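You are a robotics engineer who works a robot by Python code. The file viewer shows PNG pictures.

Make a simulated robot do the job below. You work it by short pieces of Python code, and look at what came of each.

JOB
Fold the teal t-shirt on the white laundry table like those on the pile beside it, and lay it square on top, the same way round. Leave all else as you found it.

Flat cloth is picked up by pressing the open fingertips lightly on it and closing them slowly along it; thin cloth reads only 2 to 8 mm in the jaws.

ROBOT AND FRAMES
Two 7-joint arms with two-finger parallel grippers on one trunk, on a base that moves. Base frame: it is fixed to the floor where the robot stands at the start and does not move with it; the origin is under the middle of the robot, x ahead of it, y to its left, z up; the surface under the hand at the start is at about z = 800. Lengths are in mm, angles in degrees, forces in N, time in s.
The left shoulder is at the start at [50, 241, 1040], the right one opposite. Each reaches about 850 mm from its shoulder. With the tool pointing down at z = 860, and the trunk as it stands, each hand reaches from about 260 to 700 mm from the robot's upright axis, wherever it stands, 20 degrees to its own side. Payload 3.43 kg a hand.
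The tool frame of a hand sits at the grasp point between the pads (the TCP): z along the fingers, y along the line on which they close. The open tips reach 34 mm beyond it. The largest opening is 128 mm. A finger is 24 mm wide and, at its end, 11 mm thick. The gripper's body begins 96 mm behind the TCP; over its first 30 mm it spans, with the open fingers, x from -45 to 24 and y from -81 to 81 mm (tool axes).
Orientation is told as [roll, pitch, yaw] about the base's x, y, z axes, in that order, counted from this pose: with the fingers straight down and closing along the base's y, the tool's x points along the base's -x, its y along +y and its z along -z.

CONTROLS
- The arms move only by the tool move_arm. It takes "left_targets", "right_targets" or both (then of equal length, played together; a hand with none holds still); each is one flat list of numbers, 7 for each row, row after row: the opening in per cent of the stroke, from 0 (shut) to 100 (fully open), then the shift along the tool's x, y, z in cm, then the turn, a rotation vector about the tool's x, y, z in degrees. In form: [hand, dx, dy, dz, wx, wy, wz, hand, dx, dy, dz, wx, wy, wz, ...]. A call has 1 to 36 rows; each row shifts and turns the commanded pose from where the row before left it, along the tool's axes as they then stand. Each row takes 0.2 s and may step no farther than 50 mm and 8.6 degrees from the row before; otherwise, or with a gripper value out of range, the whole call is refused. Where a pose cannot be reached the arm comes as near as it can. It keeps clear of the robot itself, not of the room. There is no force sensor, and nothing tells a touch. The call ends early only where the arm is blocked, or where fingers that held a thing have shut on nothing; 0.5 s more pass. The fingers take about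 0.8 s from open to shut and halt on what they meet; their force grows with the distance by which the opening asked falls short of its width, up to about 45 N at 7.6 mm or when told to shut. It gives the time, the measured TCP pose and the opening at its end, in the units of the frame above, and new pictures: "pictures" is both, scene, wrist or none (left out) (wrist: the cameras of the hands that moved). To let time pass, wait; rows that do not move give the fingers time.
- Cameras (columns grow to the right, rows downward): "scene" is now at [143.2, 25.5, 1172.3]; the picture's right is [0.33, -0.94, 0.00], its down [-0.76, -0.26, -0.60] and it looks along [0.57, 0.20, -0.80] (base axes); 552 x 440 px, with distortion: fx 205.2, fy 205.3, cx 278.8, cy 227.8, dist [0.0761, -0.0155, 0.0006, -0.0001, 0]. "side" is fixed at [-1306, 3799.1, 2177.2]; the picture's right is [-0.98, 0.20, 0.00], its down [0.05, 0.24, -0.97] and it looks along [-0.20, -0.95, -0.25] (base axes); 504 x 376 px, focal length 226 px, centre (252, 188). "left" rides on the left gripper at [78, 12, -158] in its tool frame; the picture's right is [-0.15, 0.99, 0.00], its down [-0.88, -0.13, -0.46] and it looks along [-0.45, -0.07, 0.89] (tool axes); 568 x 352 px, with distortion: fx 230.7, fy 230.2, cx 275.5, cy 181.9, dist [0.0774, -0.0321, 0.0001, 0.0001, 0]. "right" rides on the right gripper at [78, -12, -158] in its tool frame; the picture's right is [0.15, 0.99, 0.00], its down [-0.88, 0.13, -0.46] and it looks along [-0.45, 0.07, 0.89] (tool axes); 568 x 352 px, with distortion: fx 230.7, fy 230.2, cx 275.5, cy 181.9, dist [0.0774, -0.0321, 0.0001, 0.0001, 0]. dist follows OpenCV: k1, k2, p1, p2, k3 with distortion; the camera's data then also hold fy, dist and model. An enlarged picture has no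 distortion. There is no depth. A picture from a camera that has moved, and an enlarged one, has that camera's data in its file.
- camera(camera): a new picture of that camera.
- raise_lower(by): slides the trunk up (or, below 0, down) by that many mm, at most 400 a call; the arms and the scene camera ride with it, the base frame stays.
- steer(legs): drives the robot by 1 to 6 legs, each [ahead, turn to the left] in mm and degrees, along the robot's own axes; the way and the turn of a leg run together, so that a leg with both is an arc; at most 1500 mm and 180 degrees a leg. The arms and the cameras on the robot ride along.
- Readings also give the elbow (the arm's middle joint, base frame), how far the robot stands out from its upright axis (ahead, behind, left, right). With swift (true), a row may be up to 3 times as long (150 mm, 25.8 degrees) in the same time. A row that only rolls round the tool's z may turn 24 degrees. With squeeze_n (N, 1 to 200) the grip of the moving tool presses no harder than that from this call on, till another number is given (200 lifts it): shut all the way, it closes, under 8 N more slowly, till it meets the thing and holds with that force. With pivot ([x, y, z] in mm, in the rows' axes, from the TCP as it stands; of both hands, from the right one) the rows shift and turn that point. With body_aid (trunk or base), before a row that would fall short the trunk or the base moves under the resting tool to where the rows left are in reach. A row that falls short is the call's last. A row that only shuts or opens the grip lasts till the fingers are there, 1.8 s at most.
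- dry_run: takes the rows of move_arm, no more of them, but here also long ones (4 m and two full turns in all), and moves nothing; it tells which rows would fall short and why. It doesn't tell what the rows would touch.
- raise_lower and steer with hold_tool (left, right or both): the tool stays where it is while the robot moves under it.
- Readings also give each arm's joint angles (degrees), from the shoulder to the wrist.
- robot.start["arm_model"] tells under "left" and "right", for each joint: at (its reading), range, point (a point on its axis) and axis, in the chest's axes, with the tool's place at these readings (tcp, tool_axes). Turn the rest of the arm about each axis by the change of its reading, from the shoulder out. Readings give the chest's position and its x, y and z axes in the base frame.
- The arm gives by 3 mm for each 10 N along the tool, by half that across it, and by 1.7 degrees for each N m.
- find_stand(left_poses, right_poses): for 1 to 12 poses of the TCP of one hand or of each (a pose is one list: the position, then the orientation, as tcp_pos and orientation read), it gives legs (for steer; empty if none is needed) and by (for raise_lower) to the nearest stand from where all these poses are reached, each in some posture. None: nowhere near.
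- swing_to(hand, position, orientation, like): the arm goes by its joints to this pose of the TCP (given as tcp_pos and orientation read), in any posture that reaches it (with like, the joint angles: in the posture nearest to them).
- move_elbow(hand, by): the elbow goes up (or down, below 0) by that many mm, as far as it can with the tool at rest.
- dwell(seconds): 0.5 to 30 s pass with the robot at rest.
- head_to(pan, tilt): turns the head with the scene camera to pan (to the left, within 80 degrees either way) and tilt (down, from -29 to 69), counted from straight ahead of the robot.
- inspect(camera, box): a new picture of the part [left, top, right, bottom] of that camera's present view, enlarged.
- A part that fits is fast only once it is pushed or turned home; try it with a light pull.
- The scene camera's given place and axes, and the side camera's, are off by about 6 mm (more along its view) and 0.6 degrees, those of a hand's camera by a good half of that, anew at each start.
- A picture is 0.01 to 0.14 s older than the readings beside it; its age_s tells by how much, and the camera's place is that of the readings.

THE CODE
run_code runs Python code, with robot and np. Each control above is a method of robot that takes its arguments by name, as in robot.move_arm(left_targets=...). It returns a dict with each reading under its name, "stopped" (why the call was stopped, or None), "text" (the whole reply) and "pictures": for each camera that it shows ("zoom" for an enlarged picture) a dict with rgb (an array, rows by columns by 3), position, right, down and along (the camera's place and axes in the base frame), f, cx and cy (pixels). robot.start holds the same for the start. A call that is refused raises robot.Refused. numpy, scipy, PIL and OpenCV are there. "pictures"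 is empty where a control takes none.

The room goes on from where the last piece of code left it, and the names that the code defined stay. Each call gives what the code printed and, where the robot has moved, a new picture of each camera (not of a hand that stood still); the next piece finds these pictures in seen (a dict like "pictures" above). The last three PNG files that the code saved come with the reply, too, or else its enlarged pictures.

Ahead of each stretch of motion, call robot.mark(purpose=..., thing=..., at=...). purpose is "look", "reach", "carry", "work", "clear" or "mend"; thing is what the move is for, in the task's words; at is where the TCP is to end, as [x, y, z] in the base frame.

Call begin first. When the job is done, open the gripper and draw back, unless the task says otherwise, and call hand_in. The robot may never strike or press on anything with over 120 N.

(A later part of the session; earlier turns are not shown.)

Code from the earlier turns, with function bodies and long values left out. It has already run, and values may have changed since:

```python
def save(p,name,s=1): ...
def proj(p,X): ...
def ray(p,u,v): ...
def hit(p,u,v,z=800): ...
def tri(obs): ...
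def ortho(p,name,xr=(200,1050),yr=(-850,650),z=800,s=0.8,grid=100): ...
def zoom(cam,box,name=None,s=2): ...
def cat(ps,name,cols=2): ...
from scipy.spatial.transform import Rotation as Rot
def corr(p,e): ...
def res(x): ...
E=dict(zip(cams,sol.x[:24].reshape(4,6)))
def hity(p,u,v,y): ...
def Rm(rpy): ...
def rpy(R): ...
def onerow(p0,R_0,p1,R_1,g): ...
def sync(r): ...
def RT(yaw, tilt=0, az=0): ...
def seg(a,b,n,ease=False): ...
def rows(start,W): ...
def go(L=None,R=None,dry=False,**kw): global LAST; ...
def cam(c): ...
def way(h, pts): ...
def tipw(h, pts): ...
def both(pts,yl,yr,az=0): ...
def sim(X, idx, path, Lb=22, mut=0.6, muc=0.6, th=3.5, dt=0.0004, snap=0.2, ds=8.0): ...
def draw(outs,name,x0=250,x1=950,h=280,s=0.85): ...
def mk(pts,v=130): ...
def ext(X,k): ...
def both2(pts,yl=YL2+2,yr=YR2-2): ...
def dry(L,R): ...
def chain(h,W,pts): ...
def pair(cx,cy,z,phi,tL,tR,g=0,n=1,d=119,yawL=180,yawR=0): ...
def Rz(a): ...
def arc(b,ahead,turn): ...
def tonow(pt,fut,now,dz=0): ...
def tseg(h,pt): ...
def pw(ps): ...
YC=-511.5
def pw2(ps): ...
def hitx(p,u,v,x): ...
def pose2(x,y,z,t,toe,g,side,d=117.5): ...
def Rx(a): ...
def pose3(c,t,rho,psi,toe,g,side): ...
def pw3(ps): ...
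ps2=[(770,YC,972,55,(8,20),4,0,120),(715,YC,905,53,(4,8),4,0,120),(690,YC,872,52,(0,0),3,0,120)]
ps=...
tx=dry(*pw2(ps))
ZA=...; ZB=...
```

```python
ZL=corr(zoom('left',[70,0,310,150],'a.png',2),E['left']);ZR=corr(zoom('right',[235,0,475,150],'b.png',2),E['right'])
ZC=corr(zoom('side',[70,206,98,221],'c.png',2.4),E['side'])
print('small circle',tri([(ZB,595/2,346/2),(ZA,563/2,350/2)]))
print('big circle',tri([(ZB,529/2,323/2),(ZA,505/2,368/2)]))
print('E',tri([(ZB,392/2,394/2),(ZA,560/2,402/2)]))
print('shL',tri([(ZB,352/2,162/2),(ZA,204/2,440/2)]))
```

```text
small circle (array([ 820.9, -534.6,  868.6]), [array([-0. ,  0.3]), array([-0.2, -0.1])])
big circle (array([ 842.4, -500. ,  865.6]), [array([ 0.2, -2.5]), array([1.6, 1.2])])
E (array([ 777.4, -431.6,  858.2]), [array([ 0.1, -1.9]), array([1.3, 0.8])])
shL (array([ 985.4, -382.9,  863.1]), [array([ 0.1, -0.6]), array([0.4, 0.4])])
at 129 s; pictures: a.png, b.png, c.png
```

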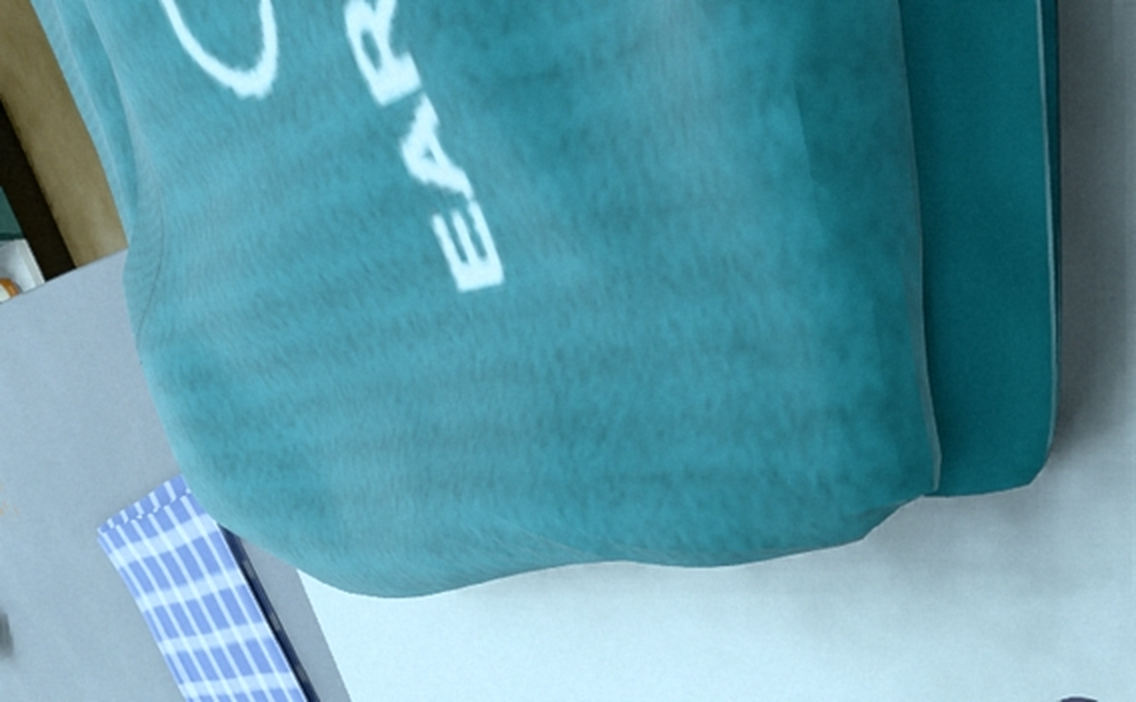

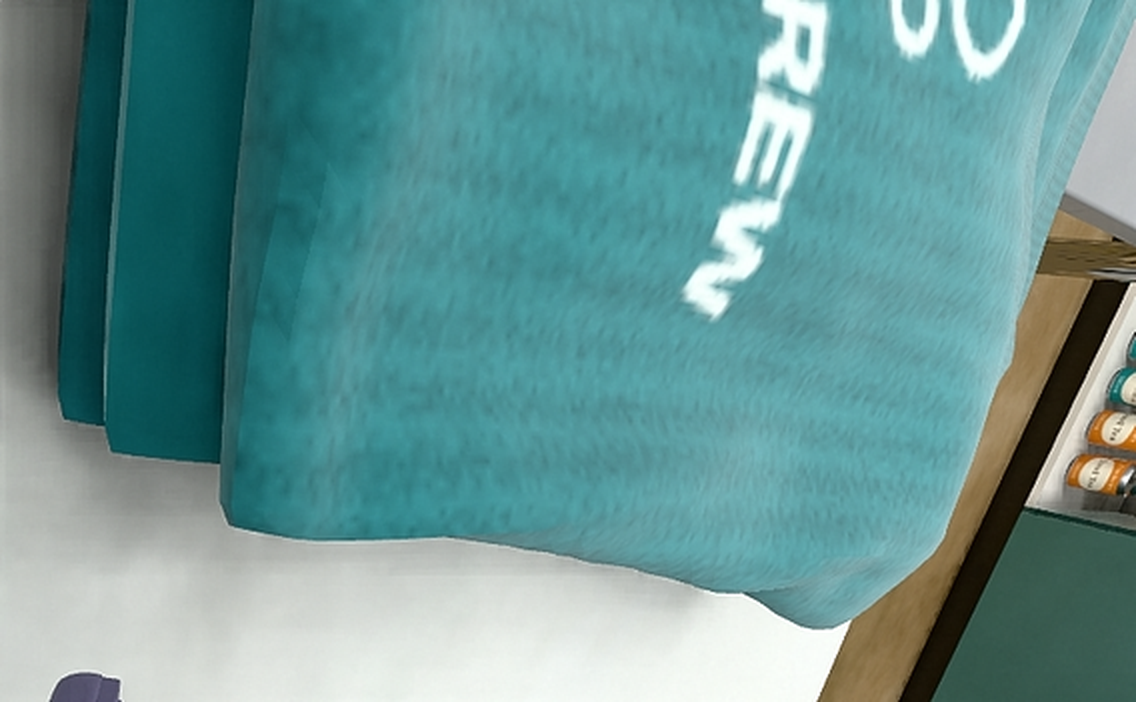

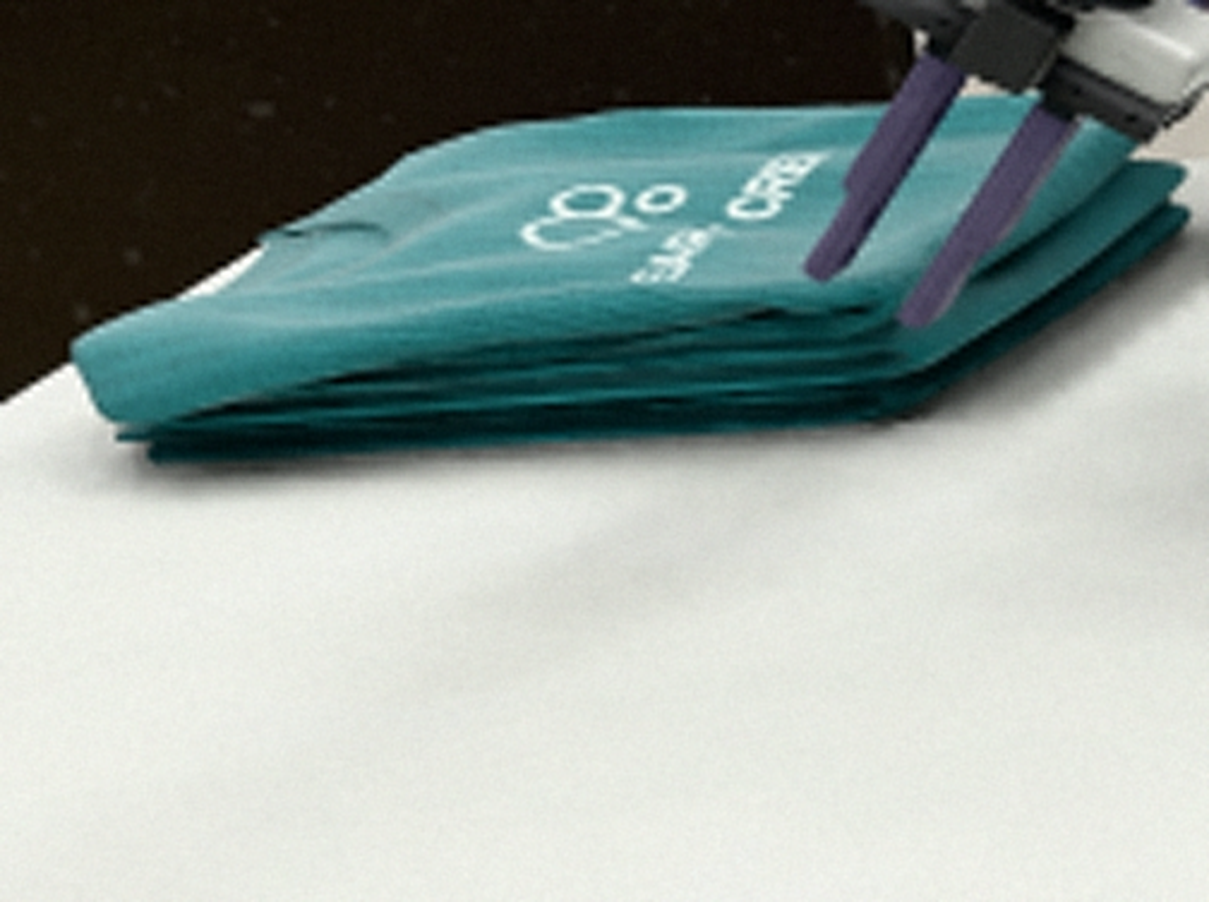

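```python
print('bulge R',tri([(ZB,850/2,275/2),(ZR,825/2,627/2)]))
print('bulge L',tri([(ZB,281/2,265/2),(ZL,390/2,597/2)]))
def RH(side,t,toe): return RT(90*side,t,0)@Rot.from_euler('y',toe,degrees=True).as_matrix()
aL=[([720,-318,885],RH(1,45,10),0,3),([860,-315,878],RH(1,54,22),0,5),([940,-325,852],RH(1,58,25),0,3)]
aR=[([720,-712,885],RH(-1,45,10),0,3),([865,-722,878],RH(-1,54,22),0,5),([950,-716,852],RH(-1,58,25),0,3)]
bL=[([940,-345,848],None,0,2),([940,-372,843],None,0,4)]
bR=[([950,-690,848],None,0,2),([950,-652,843],None,0,4)]
tx=dry(tipw('left',aL+bL),tipw('right',aR+bR));print(tx)
if 'every row' in tx:
    robot.mark(purpose='reach',thing='shoulders of the folded teal t-shirt',at=[914,-311,868])
    go(tipw('left',aL),tipw('right',aR))
    ZA=corr(zoom('side',[62,192,104,224],'a.png',2),E['side']);ZB=corr(zoom('scene',[250,130,430,290],'b.png',2),E['scene'])
```

```text
bulge R (array([ 931.3, -684.4,  855. ]), [array([-0.3,  0.2]), array([0.2, 0.5])])
bulge L (array([ 867.3, -356.8,  863.3]), [array([ 0.5, -0. ]), array([0.5, 0.8])])
every row is in reach
t 132.3 stopped None base [153.9, -459.8, -0.1] chest [154.9, -456.9, 1152.8]
left [914.0, -311.7, 868.7] [-60.6, 13.2, 68.5] open 0.0 err [ 0.1 -1.1  0.4] q [85.1, 25.5, -118.8, 57.2, -129.9, 0.6, -20.9]
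right [924.3, -730.6, 869.4] [60.5, 13.0, -68.4] open 0.0 err [ 0.4 -0.2  1.1] q [67.1, 34.6, -76.1, 44.6, -57.7, 24.2, -128.1]
at 132 s; pictures: scene, right, left, side, a.png, b.png
```

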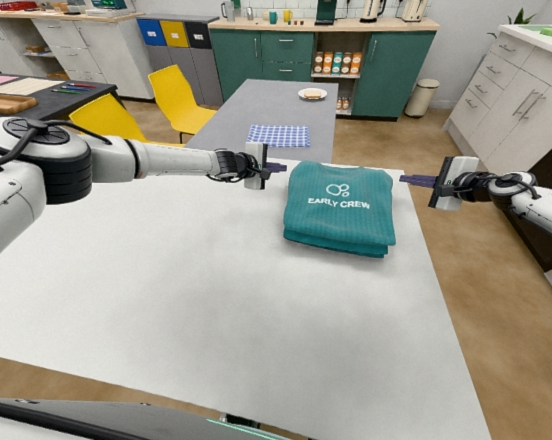

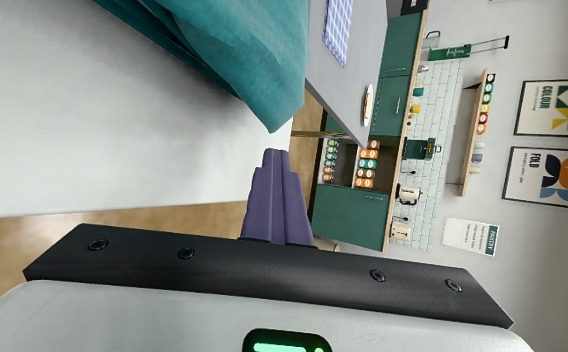

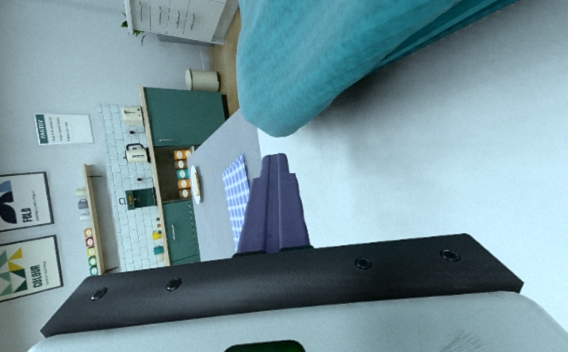

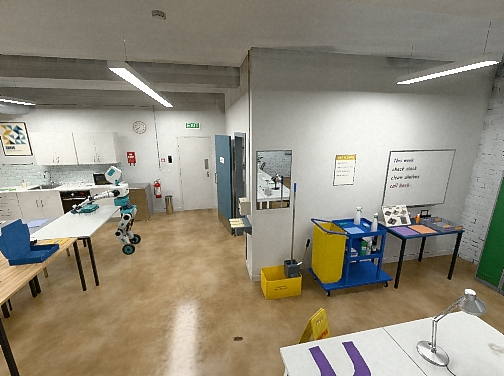

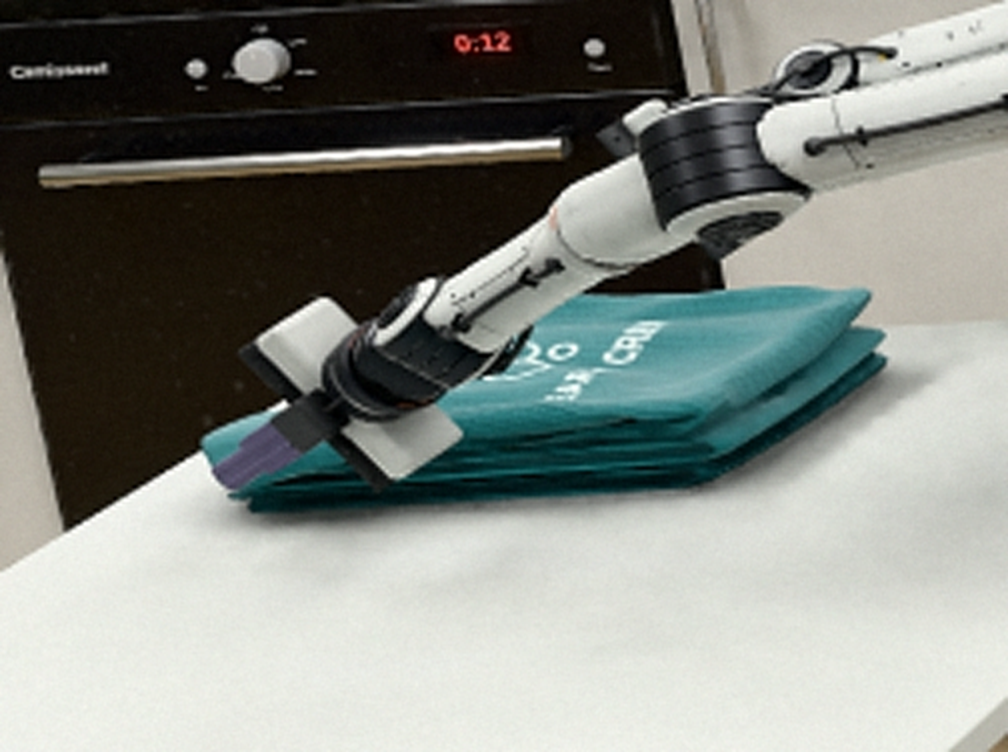

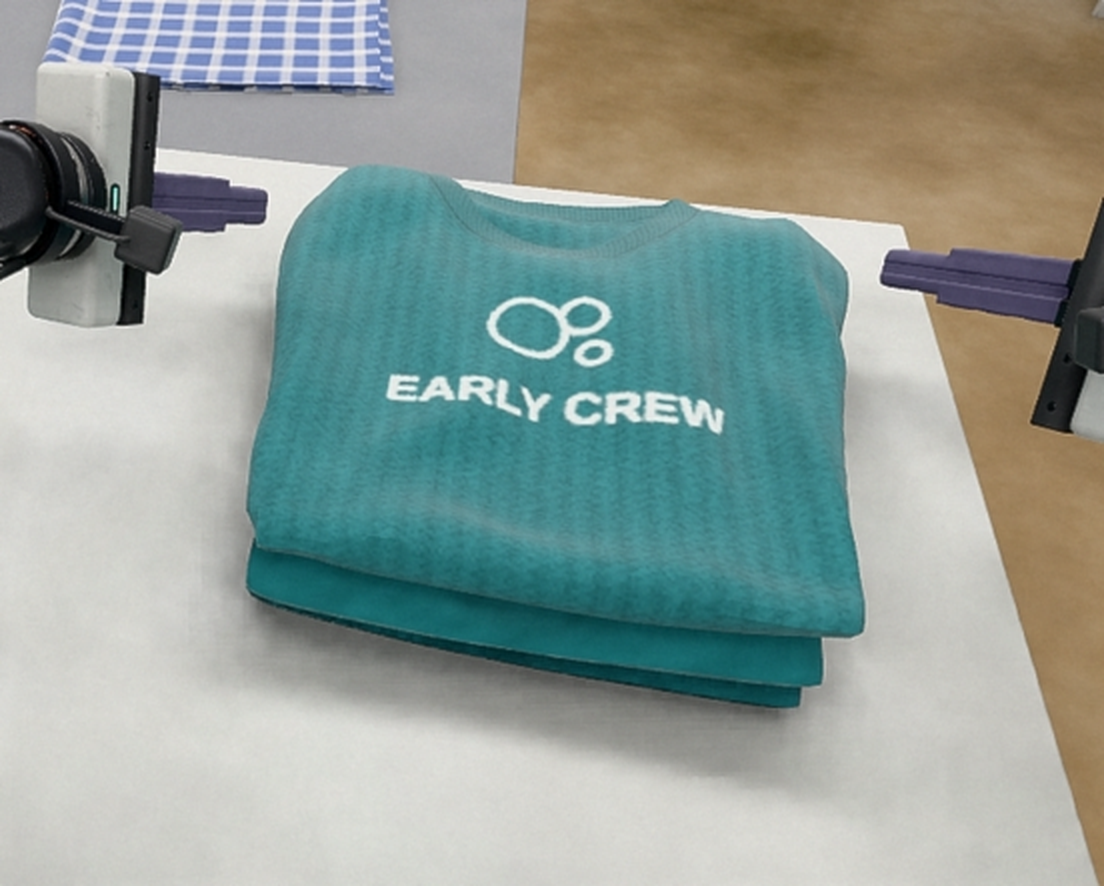

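```python
ZL=corr(zoom('left',[215,0,455,170],'a.png',2),E['left']);ZR=corr(zoom('right',[95,0,335,170],'b.png',2),E['right'])
for nm,Z,pts in (('L',ZL,[(950,-352,z) for z in (825,840,855)]+[(900,-352,840),(850,-372,826)]),('R',ZR,[(950,-686,z) for z in (825,840,855)]+[(900,-680,840),(850,-651,826)])):
    for p in pts: print(nm,p,proj(Z,np.array(p,float))*2)
```

```text
L (950, -352, 825) [394.9 567.4]
L (950, -352, 840) [338.9 569.9]
L (950, -352, 855) [279.2 572.6]
L (900, -352, 840) [473.1 515. ]
L (850, -372, 826) [748.1 285.4]
R (950, -686, 825) [721.  517.8]
R (950, -686, 840) [778.5 519.2]
R (950, -686, 855) [840.  520.7]
R (900, -680, 840) [635.3 413.1]
R (850, -651, 826) [339.7  67.8]
at 132 s; pictures: a.png, b.png
```

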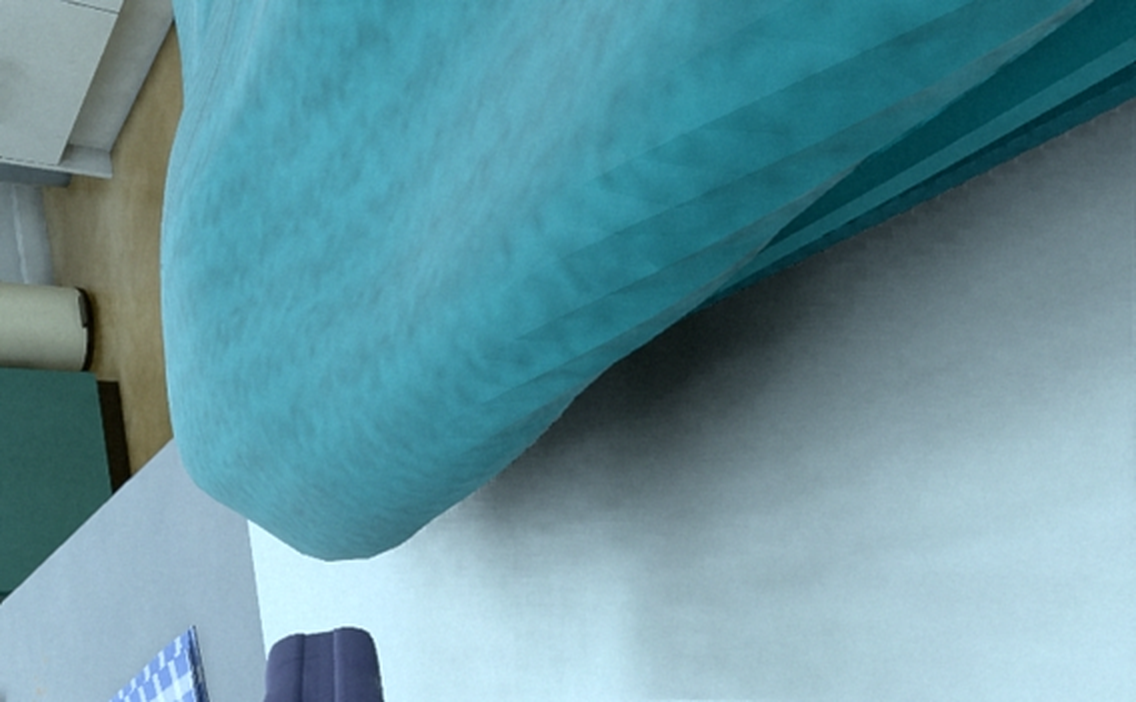

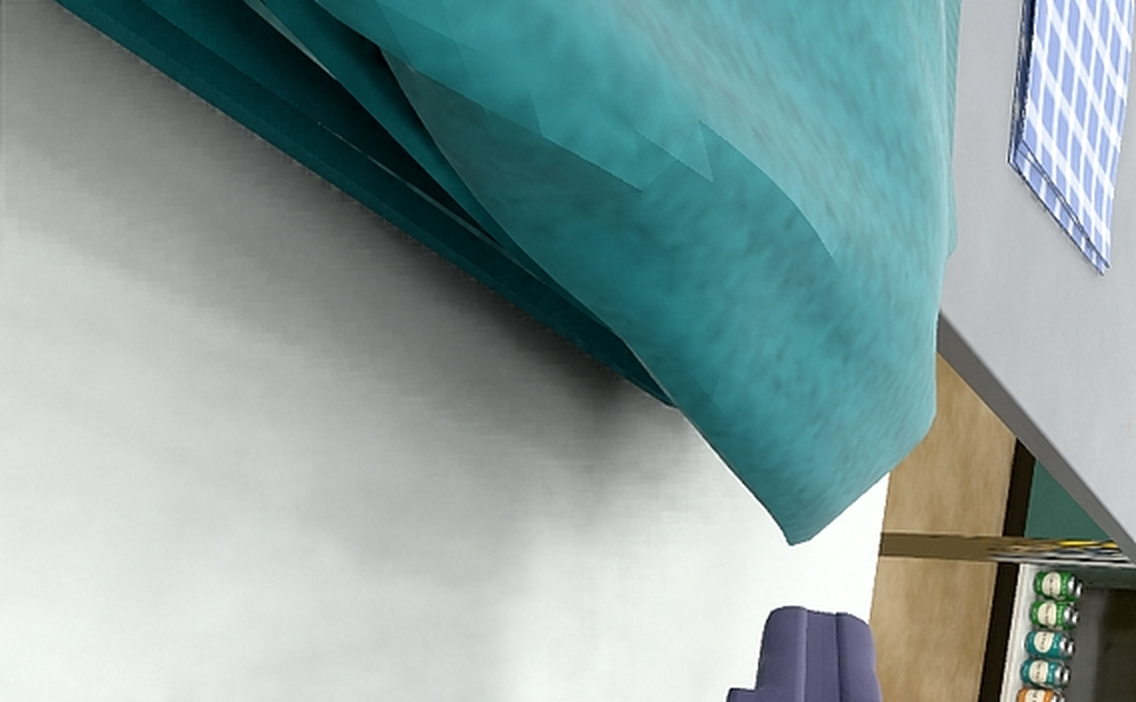

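```python
bL=[([946,-342,845],None,0,2),([948,-374,843],None,0,5)]
bR=[([955,-700,845],None,0,2),([957,-654,843],None,0,5)]
tx=dry(tipw('left',bL),tipw('right',bR));print(tx)
if 'every row' in tx:
    robot.mark(purpose='work',thing='tuck in the shoulders of the folded teal t-shirt',at=[922,-360,859])
    go(tipw('left',bL),tipw('right',bR))
    ZA=corr(zoom('side',[62,192,104,224],'a.png',2),E['side']);ZB=corr(zoom('scene',[250,130,430,290],'b.png',2),E['scene'])
    cat([zoom('left',[215,20,455,190]),zoom('right',[95,20,335,190])],'c.png')
```

```text
every row is in reach
t 134.2 stopped None base [154.0, -459.8, -0.1] chest [154.3, -456.4, 1152.9]
left [922.9, -352.4, 861.8] [-60.5, 12.5, 69.1] open 0.0 err [1.  7.2 2.5] q [82.0, 19.3, -114.8, 52.0, -130.3, 4.3, -22.2]
right [932.2, -670.0, 864.4] [60.8, 12.8, -68.7] open 0.0 err [ 1.3 -1.6  5.1] q [69.7, 29.6, -83.9, 45.9, -63.0, 17.2, -116.7]
at 135 s; pictures: scene, right, left, side, a.png, b.png, c.png
```

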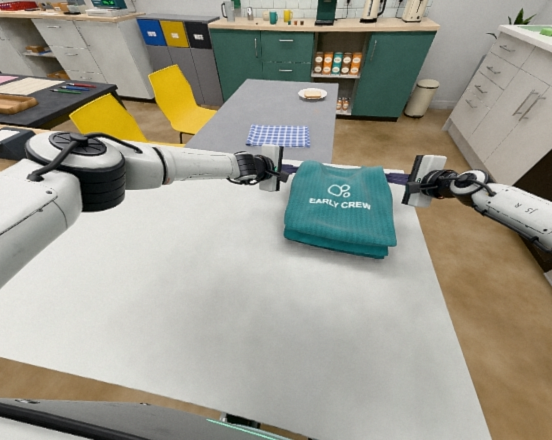

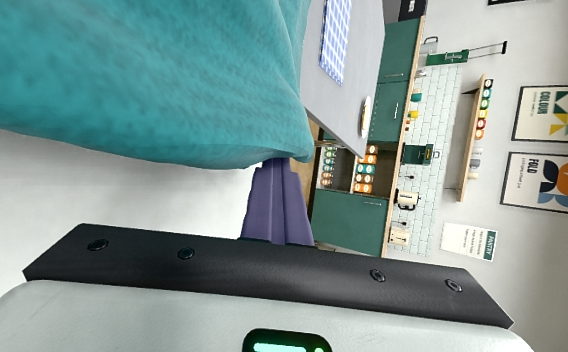

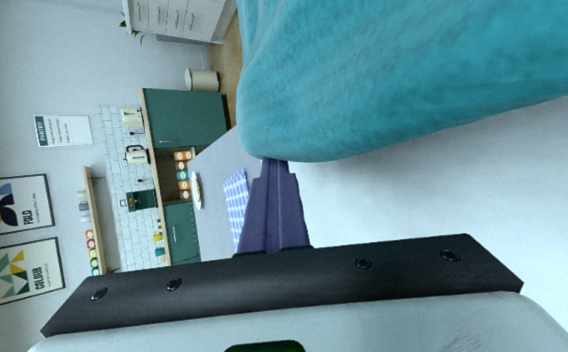

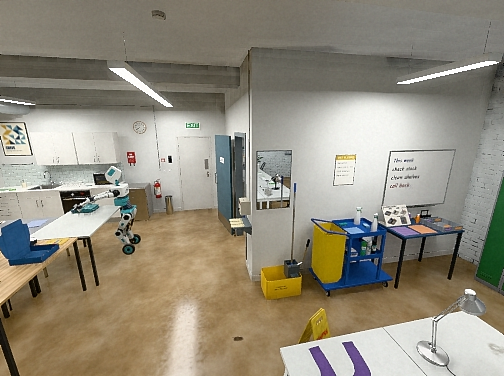

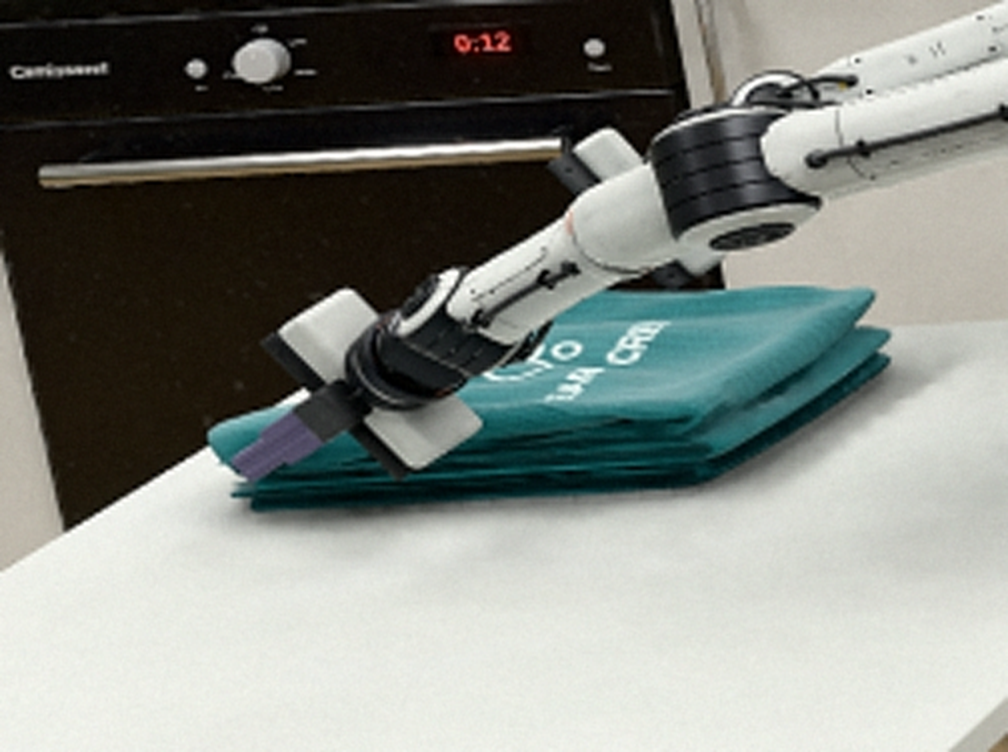

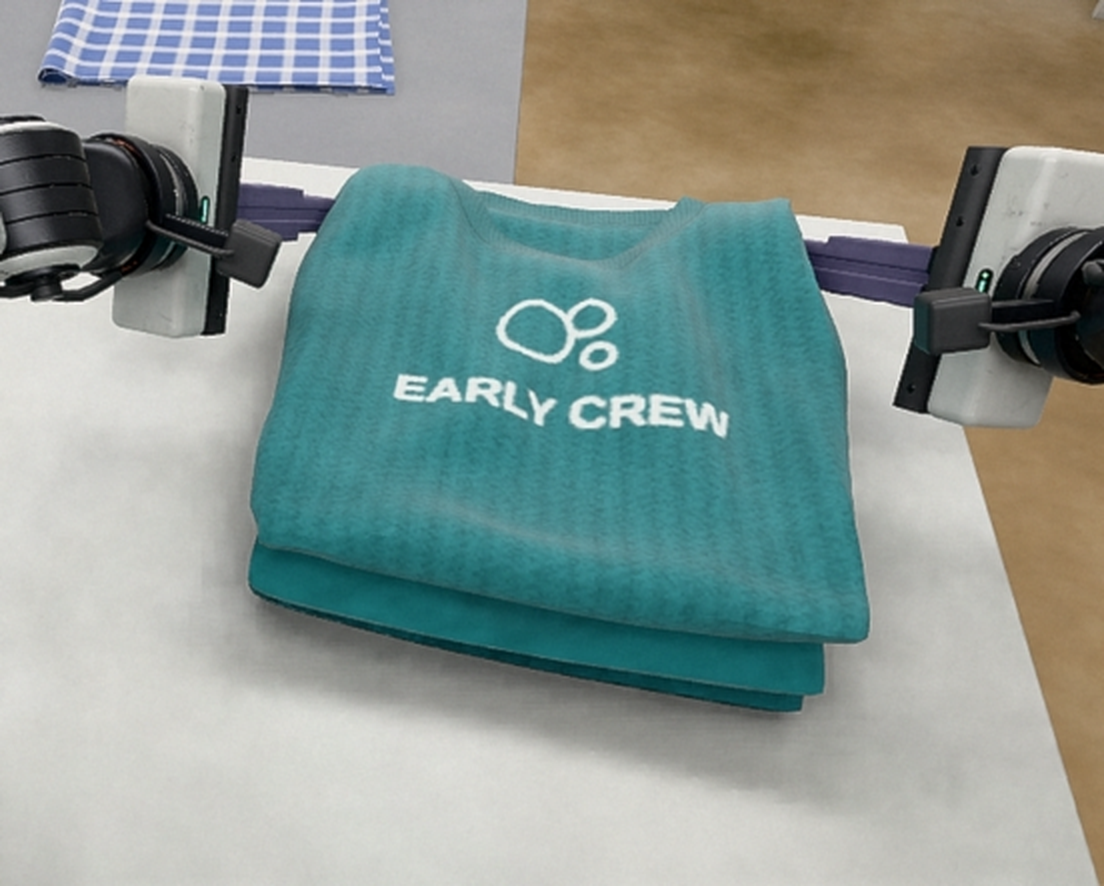

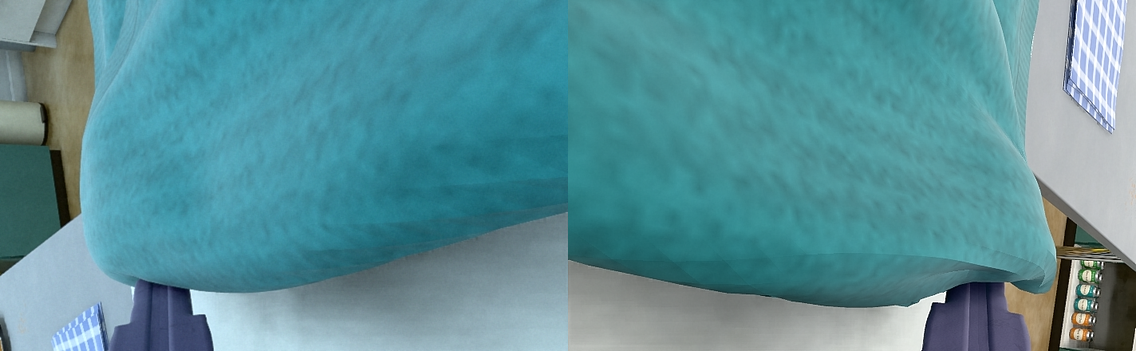

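```python
cL=[([948,-367,850],None,0,1),([948,-374,855],None,0,2)]
cR=[([957,-654,851],None,0,1),([957,-652,855],None,0,2)]
tx=dry(tipw('left',cL),tipw('right',cR));print(tx)
robot.mark(purpose='work',thing='tuck in the shoulders of the folded teal t-shirt',at=[922,-360,871])
go(tipw('left',cL),tipw('right',cR))
ZA=corr(zoom('side',[62,192,104,224],'a.png',2),E['side']);ZB=corr(zoom('scene',[250,130,430,290],'b.png',2),E['scene'])
ortho(ZB,'c.png',xr=(600,1100),yr=(-750,-300),z=830,s=1.8,grid=50);
```

```text
every row is in reach
t 135.7 stopped None base [154.0, -459.8, -0.1] chest [155.4, -456.8, 1152.8]
left [922.1, -360.7, 870.9] [-60.5, 13.0, 68.4] open 0.0 err [ 0.2 -1.1 -0.4] q [83.9, 19.1, -116.4, 53.3, -128.6, 4.2, -21.8]
right [932.2, -666.0, 872.4] [60.4, 13.0, -68.4] open 0.0 err [1.3 0.4 1.1] q [71.4, 30.1, -86.1, 47.5, -64.1, 17.2, -113.4]
at 136 s; pictures: scene, right, left, side, a.png, b.png, c.png
```

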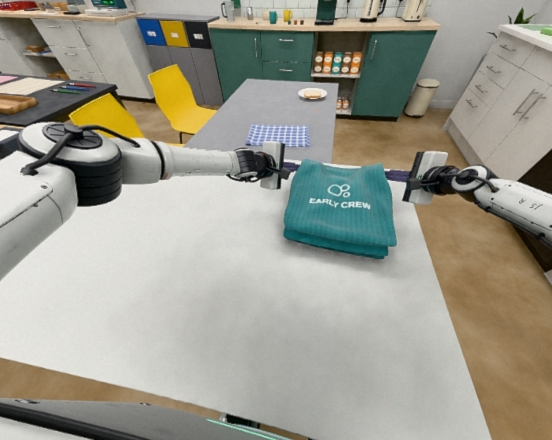

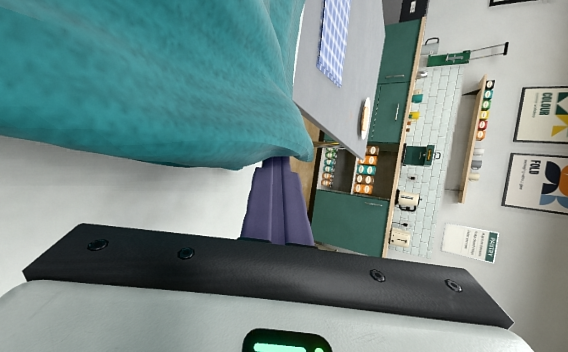

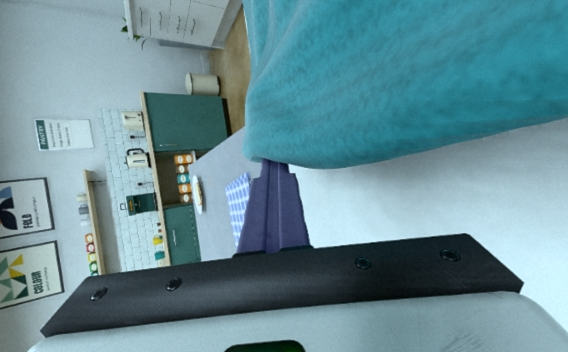

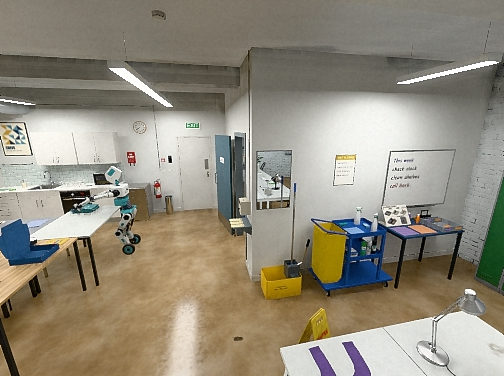

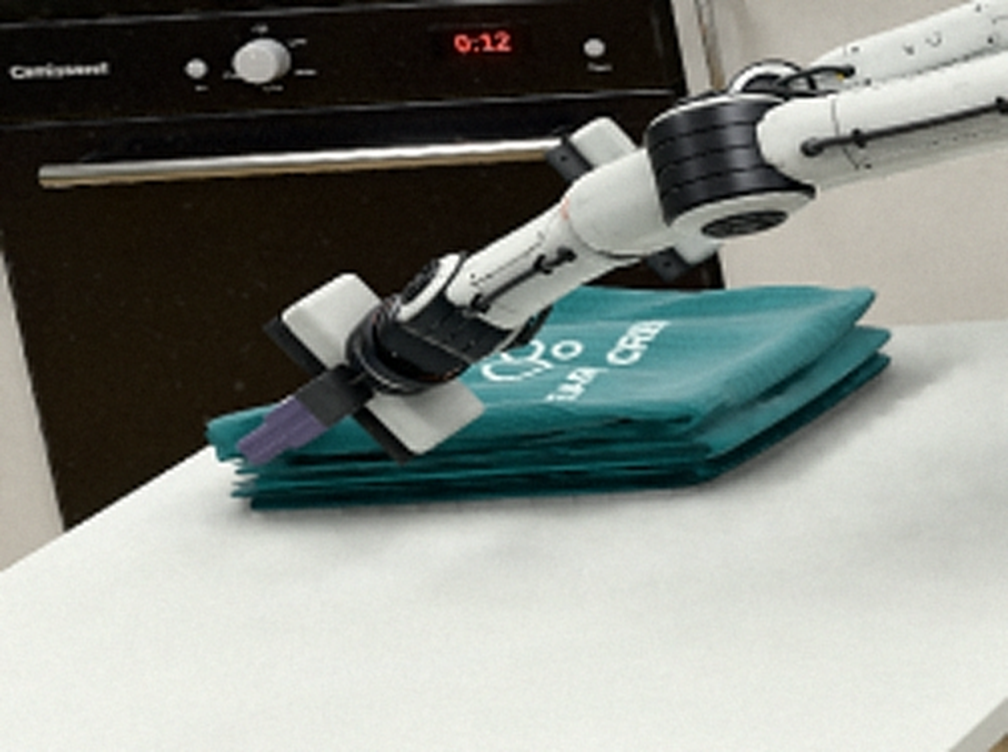

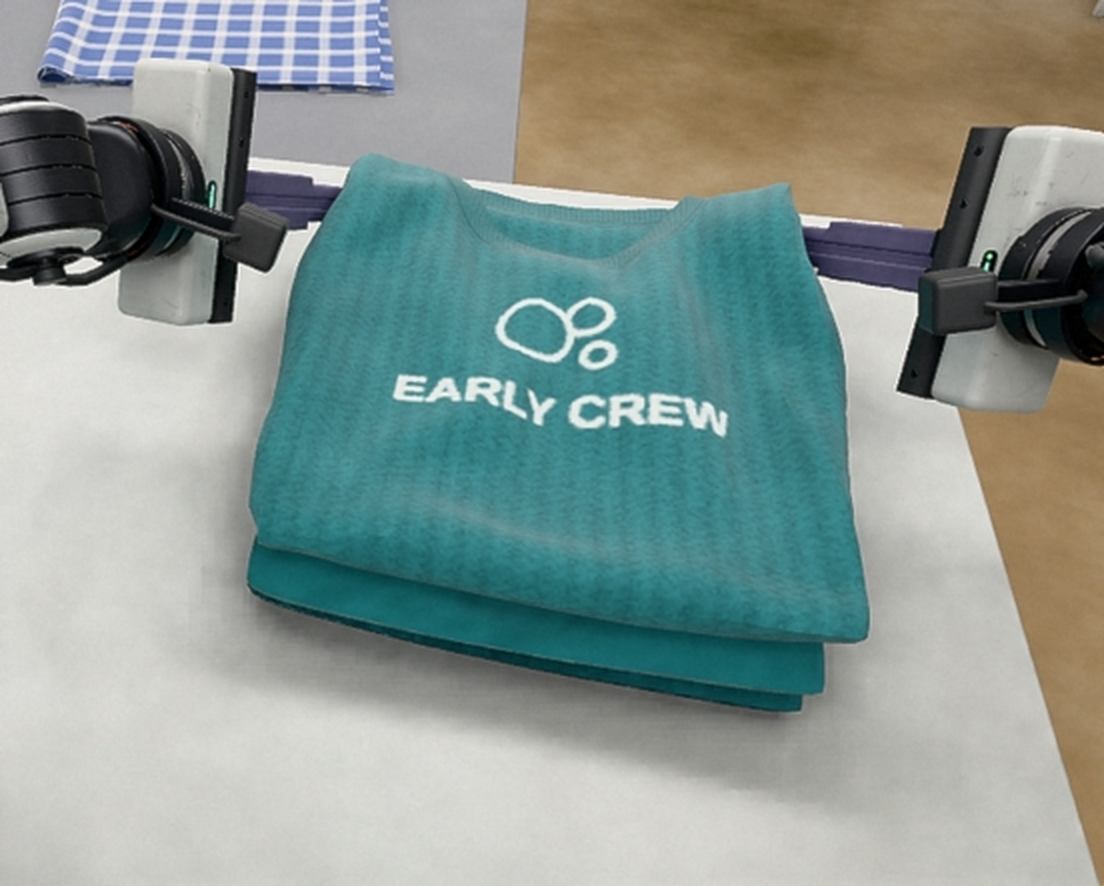

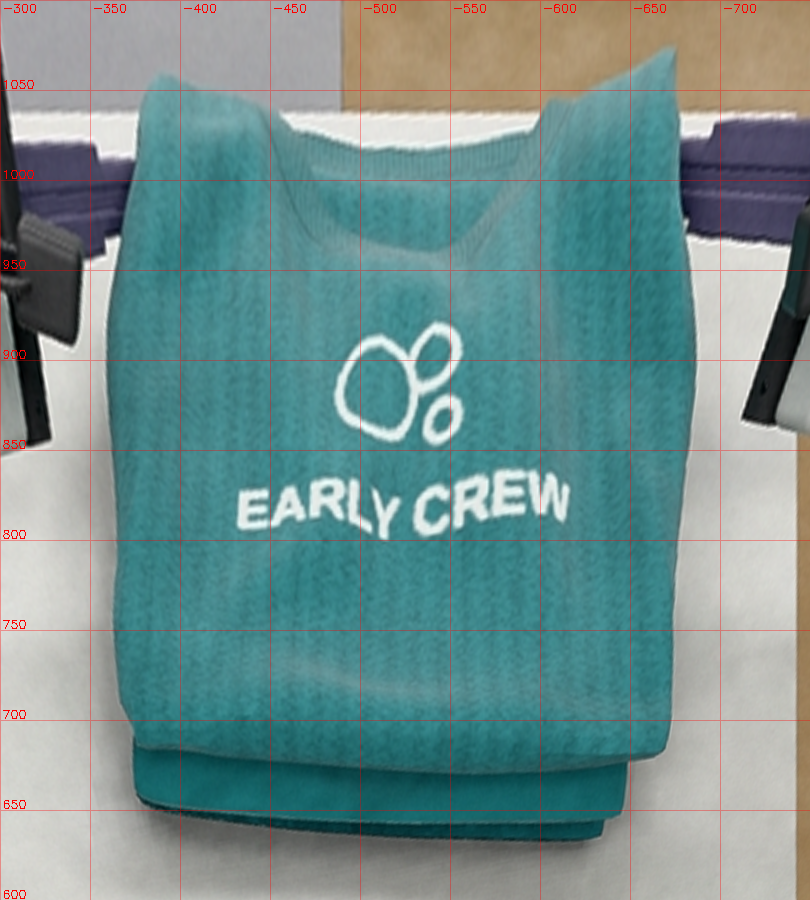

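```python
cL=[([946,-388,856],None,0,3)];cR=[([955,-636,857],None,0,3)]
dL=[([944,-360,854],None,0,3),([935,-325,856],None,0,2)];dR=[([953,-668,855],None,0,3),([944,-708,857],None,0,2)]
tx=dry(tipw('left',cL+dL),tipw('right',cR+dR));print(tx)
if 'every row' in tx:
    go(tipw('left',cL),tipw('right',cR))
    a=zoom('scene',[250,130,430,290],'c.png',1.5)
    robot.mark(purpose='clear',thing='folded teal t-shirt',at=[909,-311,872])
    go(tipw('left',dL),tipw('right',dR))
    ZB=corr(zoom('scene',[250,130,430,290],'b.png',2),E['scene'])
    ortho(ZB,'a.png',xr=(600,1100),yr=(-750,-300),z=858,s=1.8,grid=50);
```

```text
every row is in reach
t 136.6 stopped None base [154.0, -459.8, -0.1] chest [155.3, -456.7, 1152.8]
left [919.6, -373.9, 872.0] [-60.5, 12.9, 68.4] open 0.0 err [-0.3 -0.3 -0.3] q [82.6, 18.6, -112.8, 54.0, -130.9, 6.8, -22.3]
right [929.7, -649.6, 874.3] [60.5, 13.0, -68.4] open 0.0 err [0.8 0.8 1. ] q [73.5, 29.8, -91.1, 49.9, -66.7, 14.4, -106.7]
t 138.1 stopped None base [154.0, -459.8, -0.1] chest [155.2, -456.8, 1152.8]
left [908.7, -310.8, 872.4] [-60.6, 13.0, 68.4] open 0.0 err [-0.2 -0.2  0.1] q [84.6, 27.5, -115.9, 60.1, -129.0, 2.7, -24.4]
right [918.2, -721.8, 874.3] [60.4, 13.0, -68.4] open 0.0 err [0.3 0.6 1. ] q [68.0, 36.6, -78.7, 49.6, -61.1, 21.9, -122.0]
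at 138 s; pictures: scene, right, left, side, c.png, b.png, a.png
```

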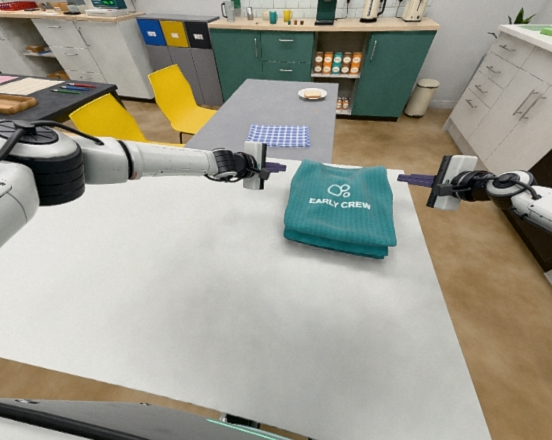

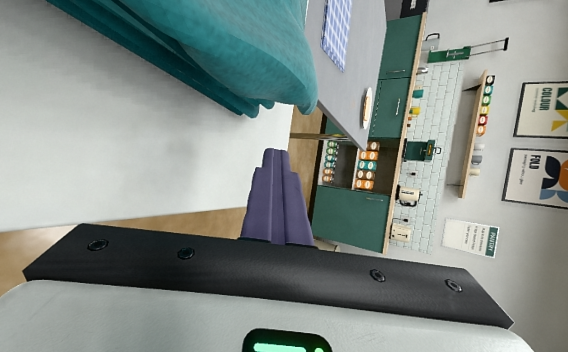

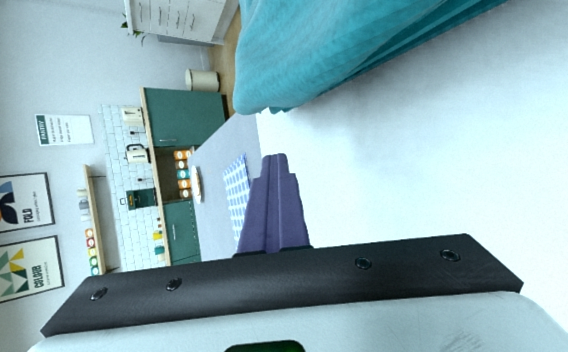

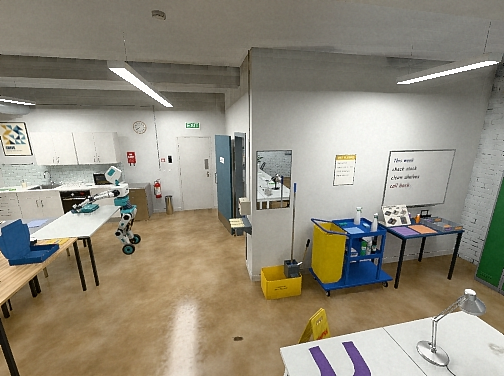

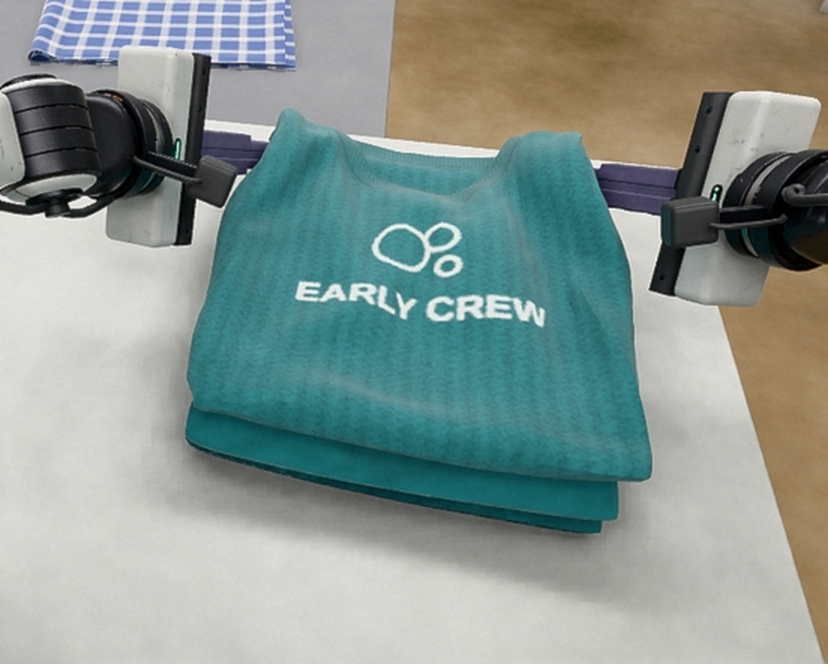

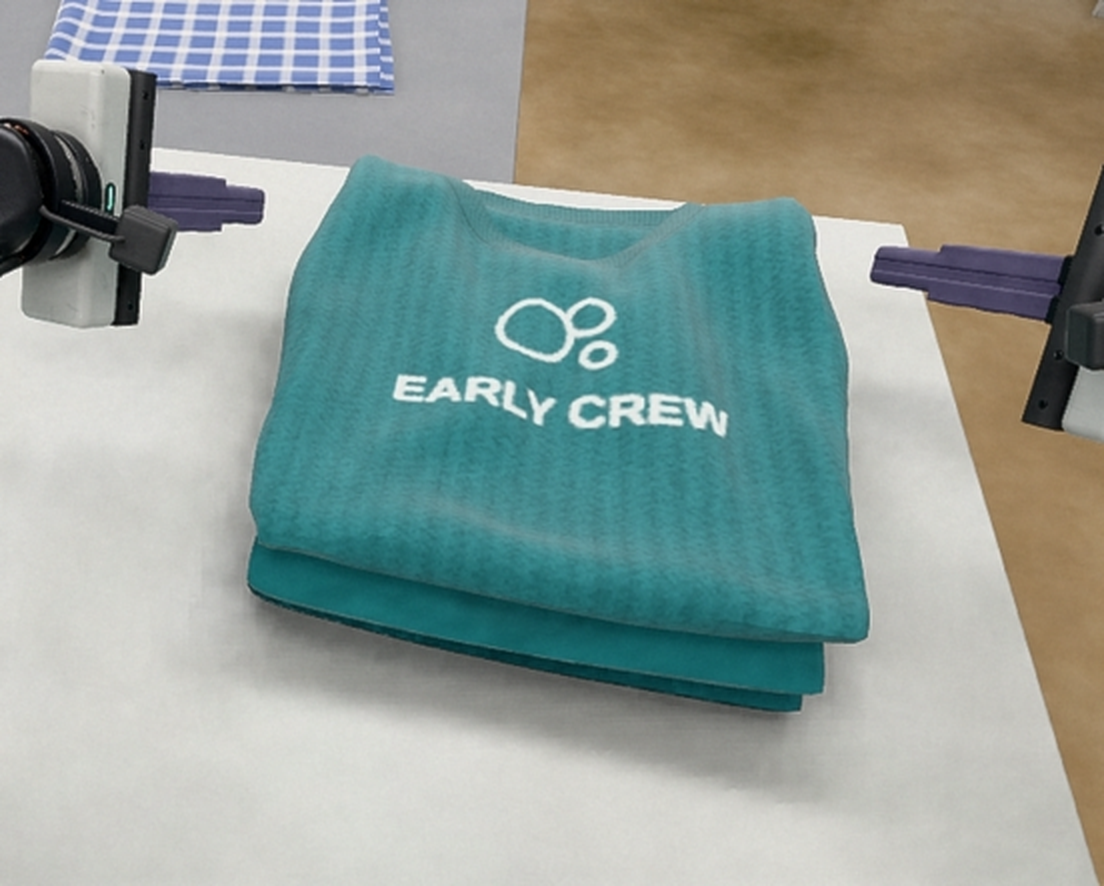

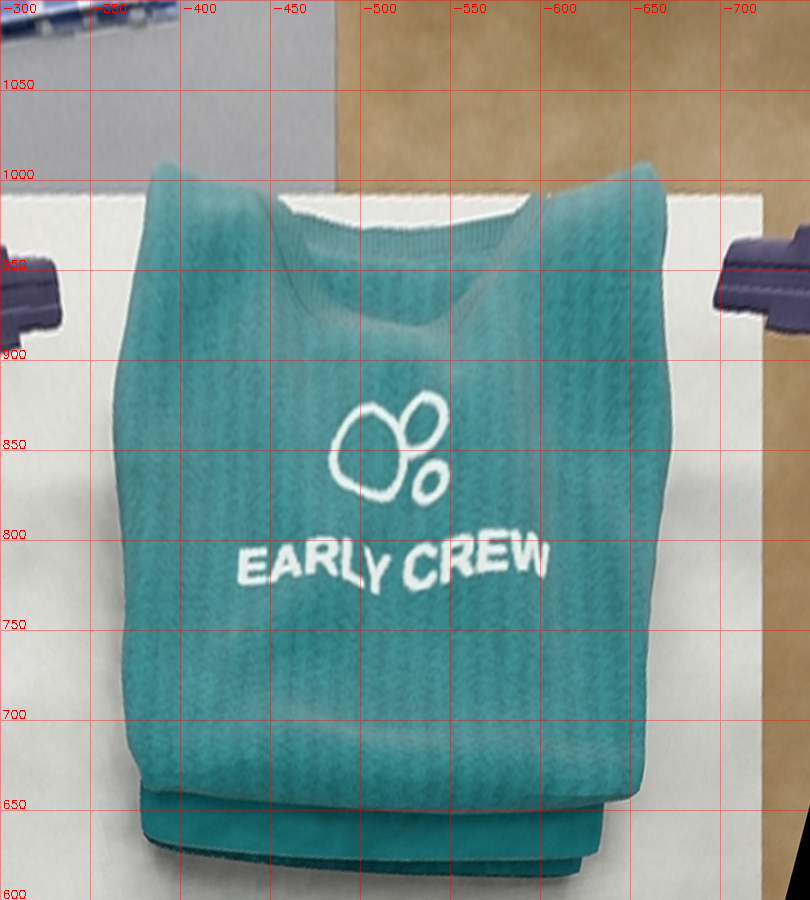

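```python
aL=[([872,-332,854],None,0,3)];aR=[([872,-704,855],None,0,3)]
bL=[([872,-354,853],None,0,2),([872,-386,855],None,0,4)];bR=[([872,-680,853],None,0,2),([872,-638,855],None,0,4)]
dL=[([870,-360,854],None,0,3),([860,-325,858],None,0,2)];dR=[([870,-668,855],None,0,3),([860,-706,858],None,0,2)]
tx=dry(tipw('left',aL+bL+dL),tipw('right',aR+bR+dR));print(tx)
if 'every row' in tx:
    robot.mark(purpose='work',thing='tuck in the sides of the folded teal t-shirt',at=[846,-372,871])
    go(tipw('left',aL+bL),tipw('right',aR+bR))
    a=zoom('scene',[250,130,430,290],'c.png',1.5)
    robot.mark(purpose='clear',thing='folded teal t-shirt',at=[834,-311,874])
    go(tipw('left',dL),tipw('right',dR))
    ZB=corr(zoom('scene',[250,130,430,290],'b.png',2),E['scene'])
    ortho(ZB,'a.png',xr=(600,1100),yr=(-750,-300),z=858,s=1.8,grid=50);
```

```text
every row is in reach
t 140.4 stopped None base [154.0, -459.8, -0.1] chest [155.2, -456.9, 1151.4]
left [845.8, -372.3, 870.8] [-60.5, 12.9, 68.5] open 0.0 err [-0.1 -0.7 -0.5] q [71.7, 32.7, -92.7, 80.3, -154.4, 23.9, -16.4]
right [846.4, -652.5, 872.2] [60.5, 13.0, -68.4] open 0.0 err [ 0.5 -0.1  0.9] q [99.0, 35.6, -139.1, 80.4, -49.0, -13.1, -94.3]
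t 142.1 stopped None base [154.0, -459.8, -0.1] chest [155.3, -456.8, 1150.4]
left [833.9, -311.4, 874.7] [-60.6, 13.0, 68.4] open 0.0 err [ 0.  -0.8  0.4] q [72.1, 42.3, -93.1, 85.3, -149.6, 19.6, -21.7]
right [834.7, -720.1, 875.1] [60.4, 13.0, -68.4] open 0.0 err [0.8 0.3 0.8] q [86.7, 51.5, -115.8, 80.4, -62.6, 0.5, -99.8]
at 142 s; pictures: scene, right, left, side, c.png, b.png, a.png
```

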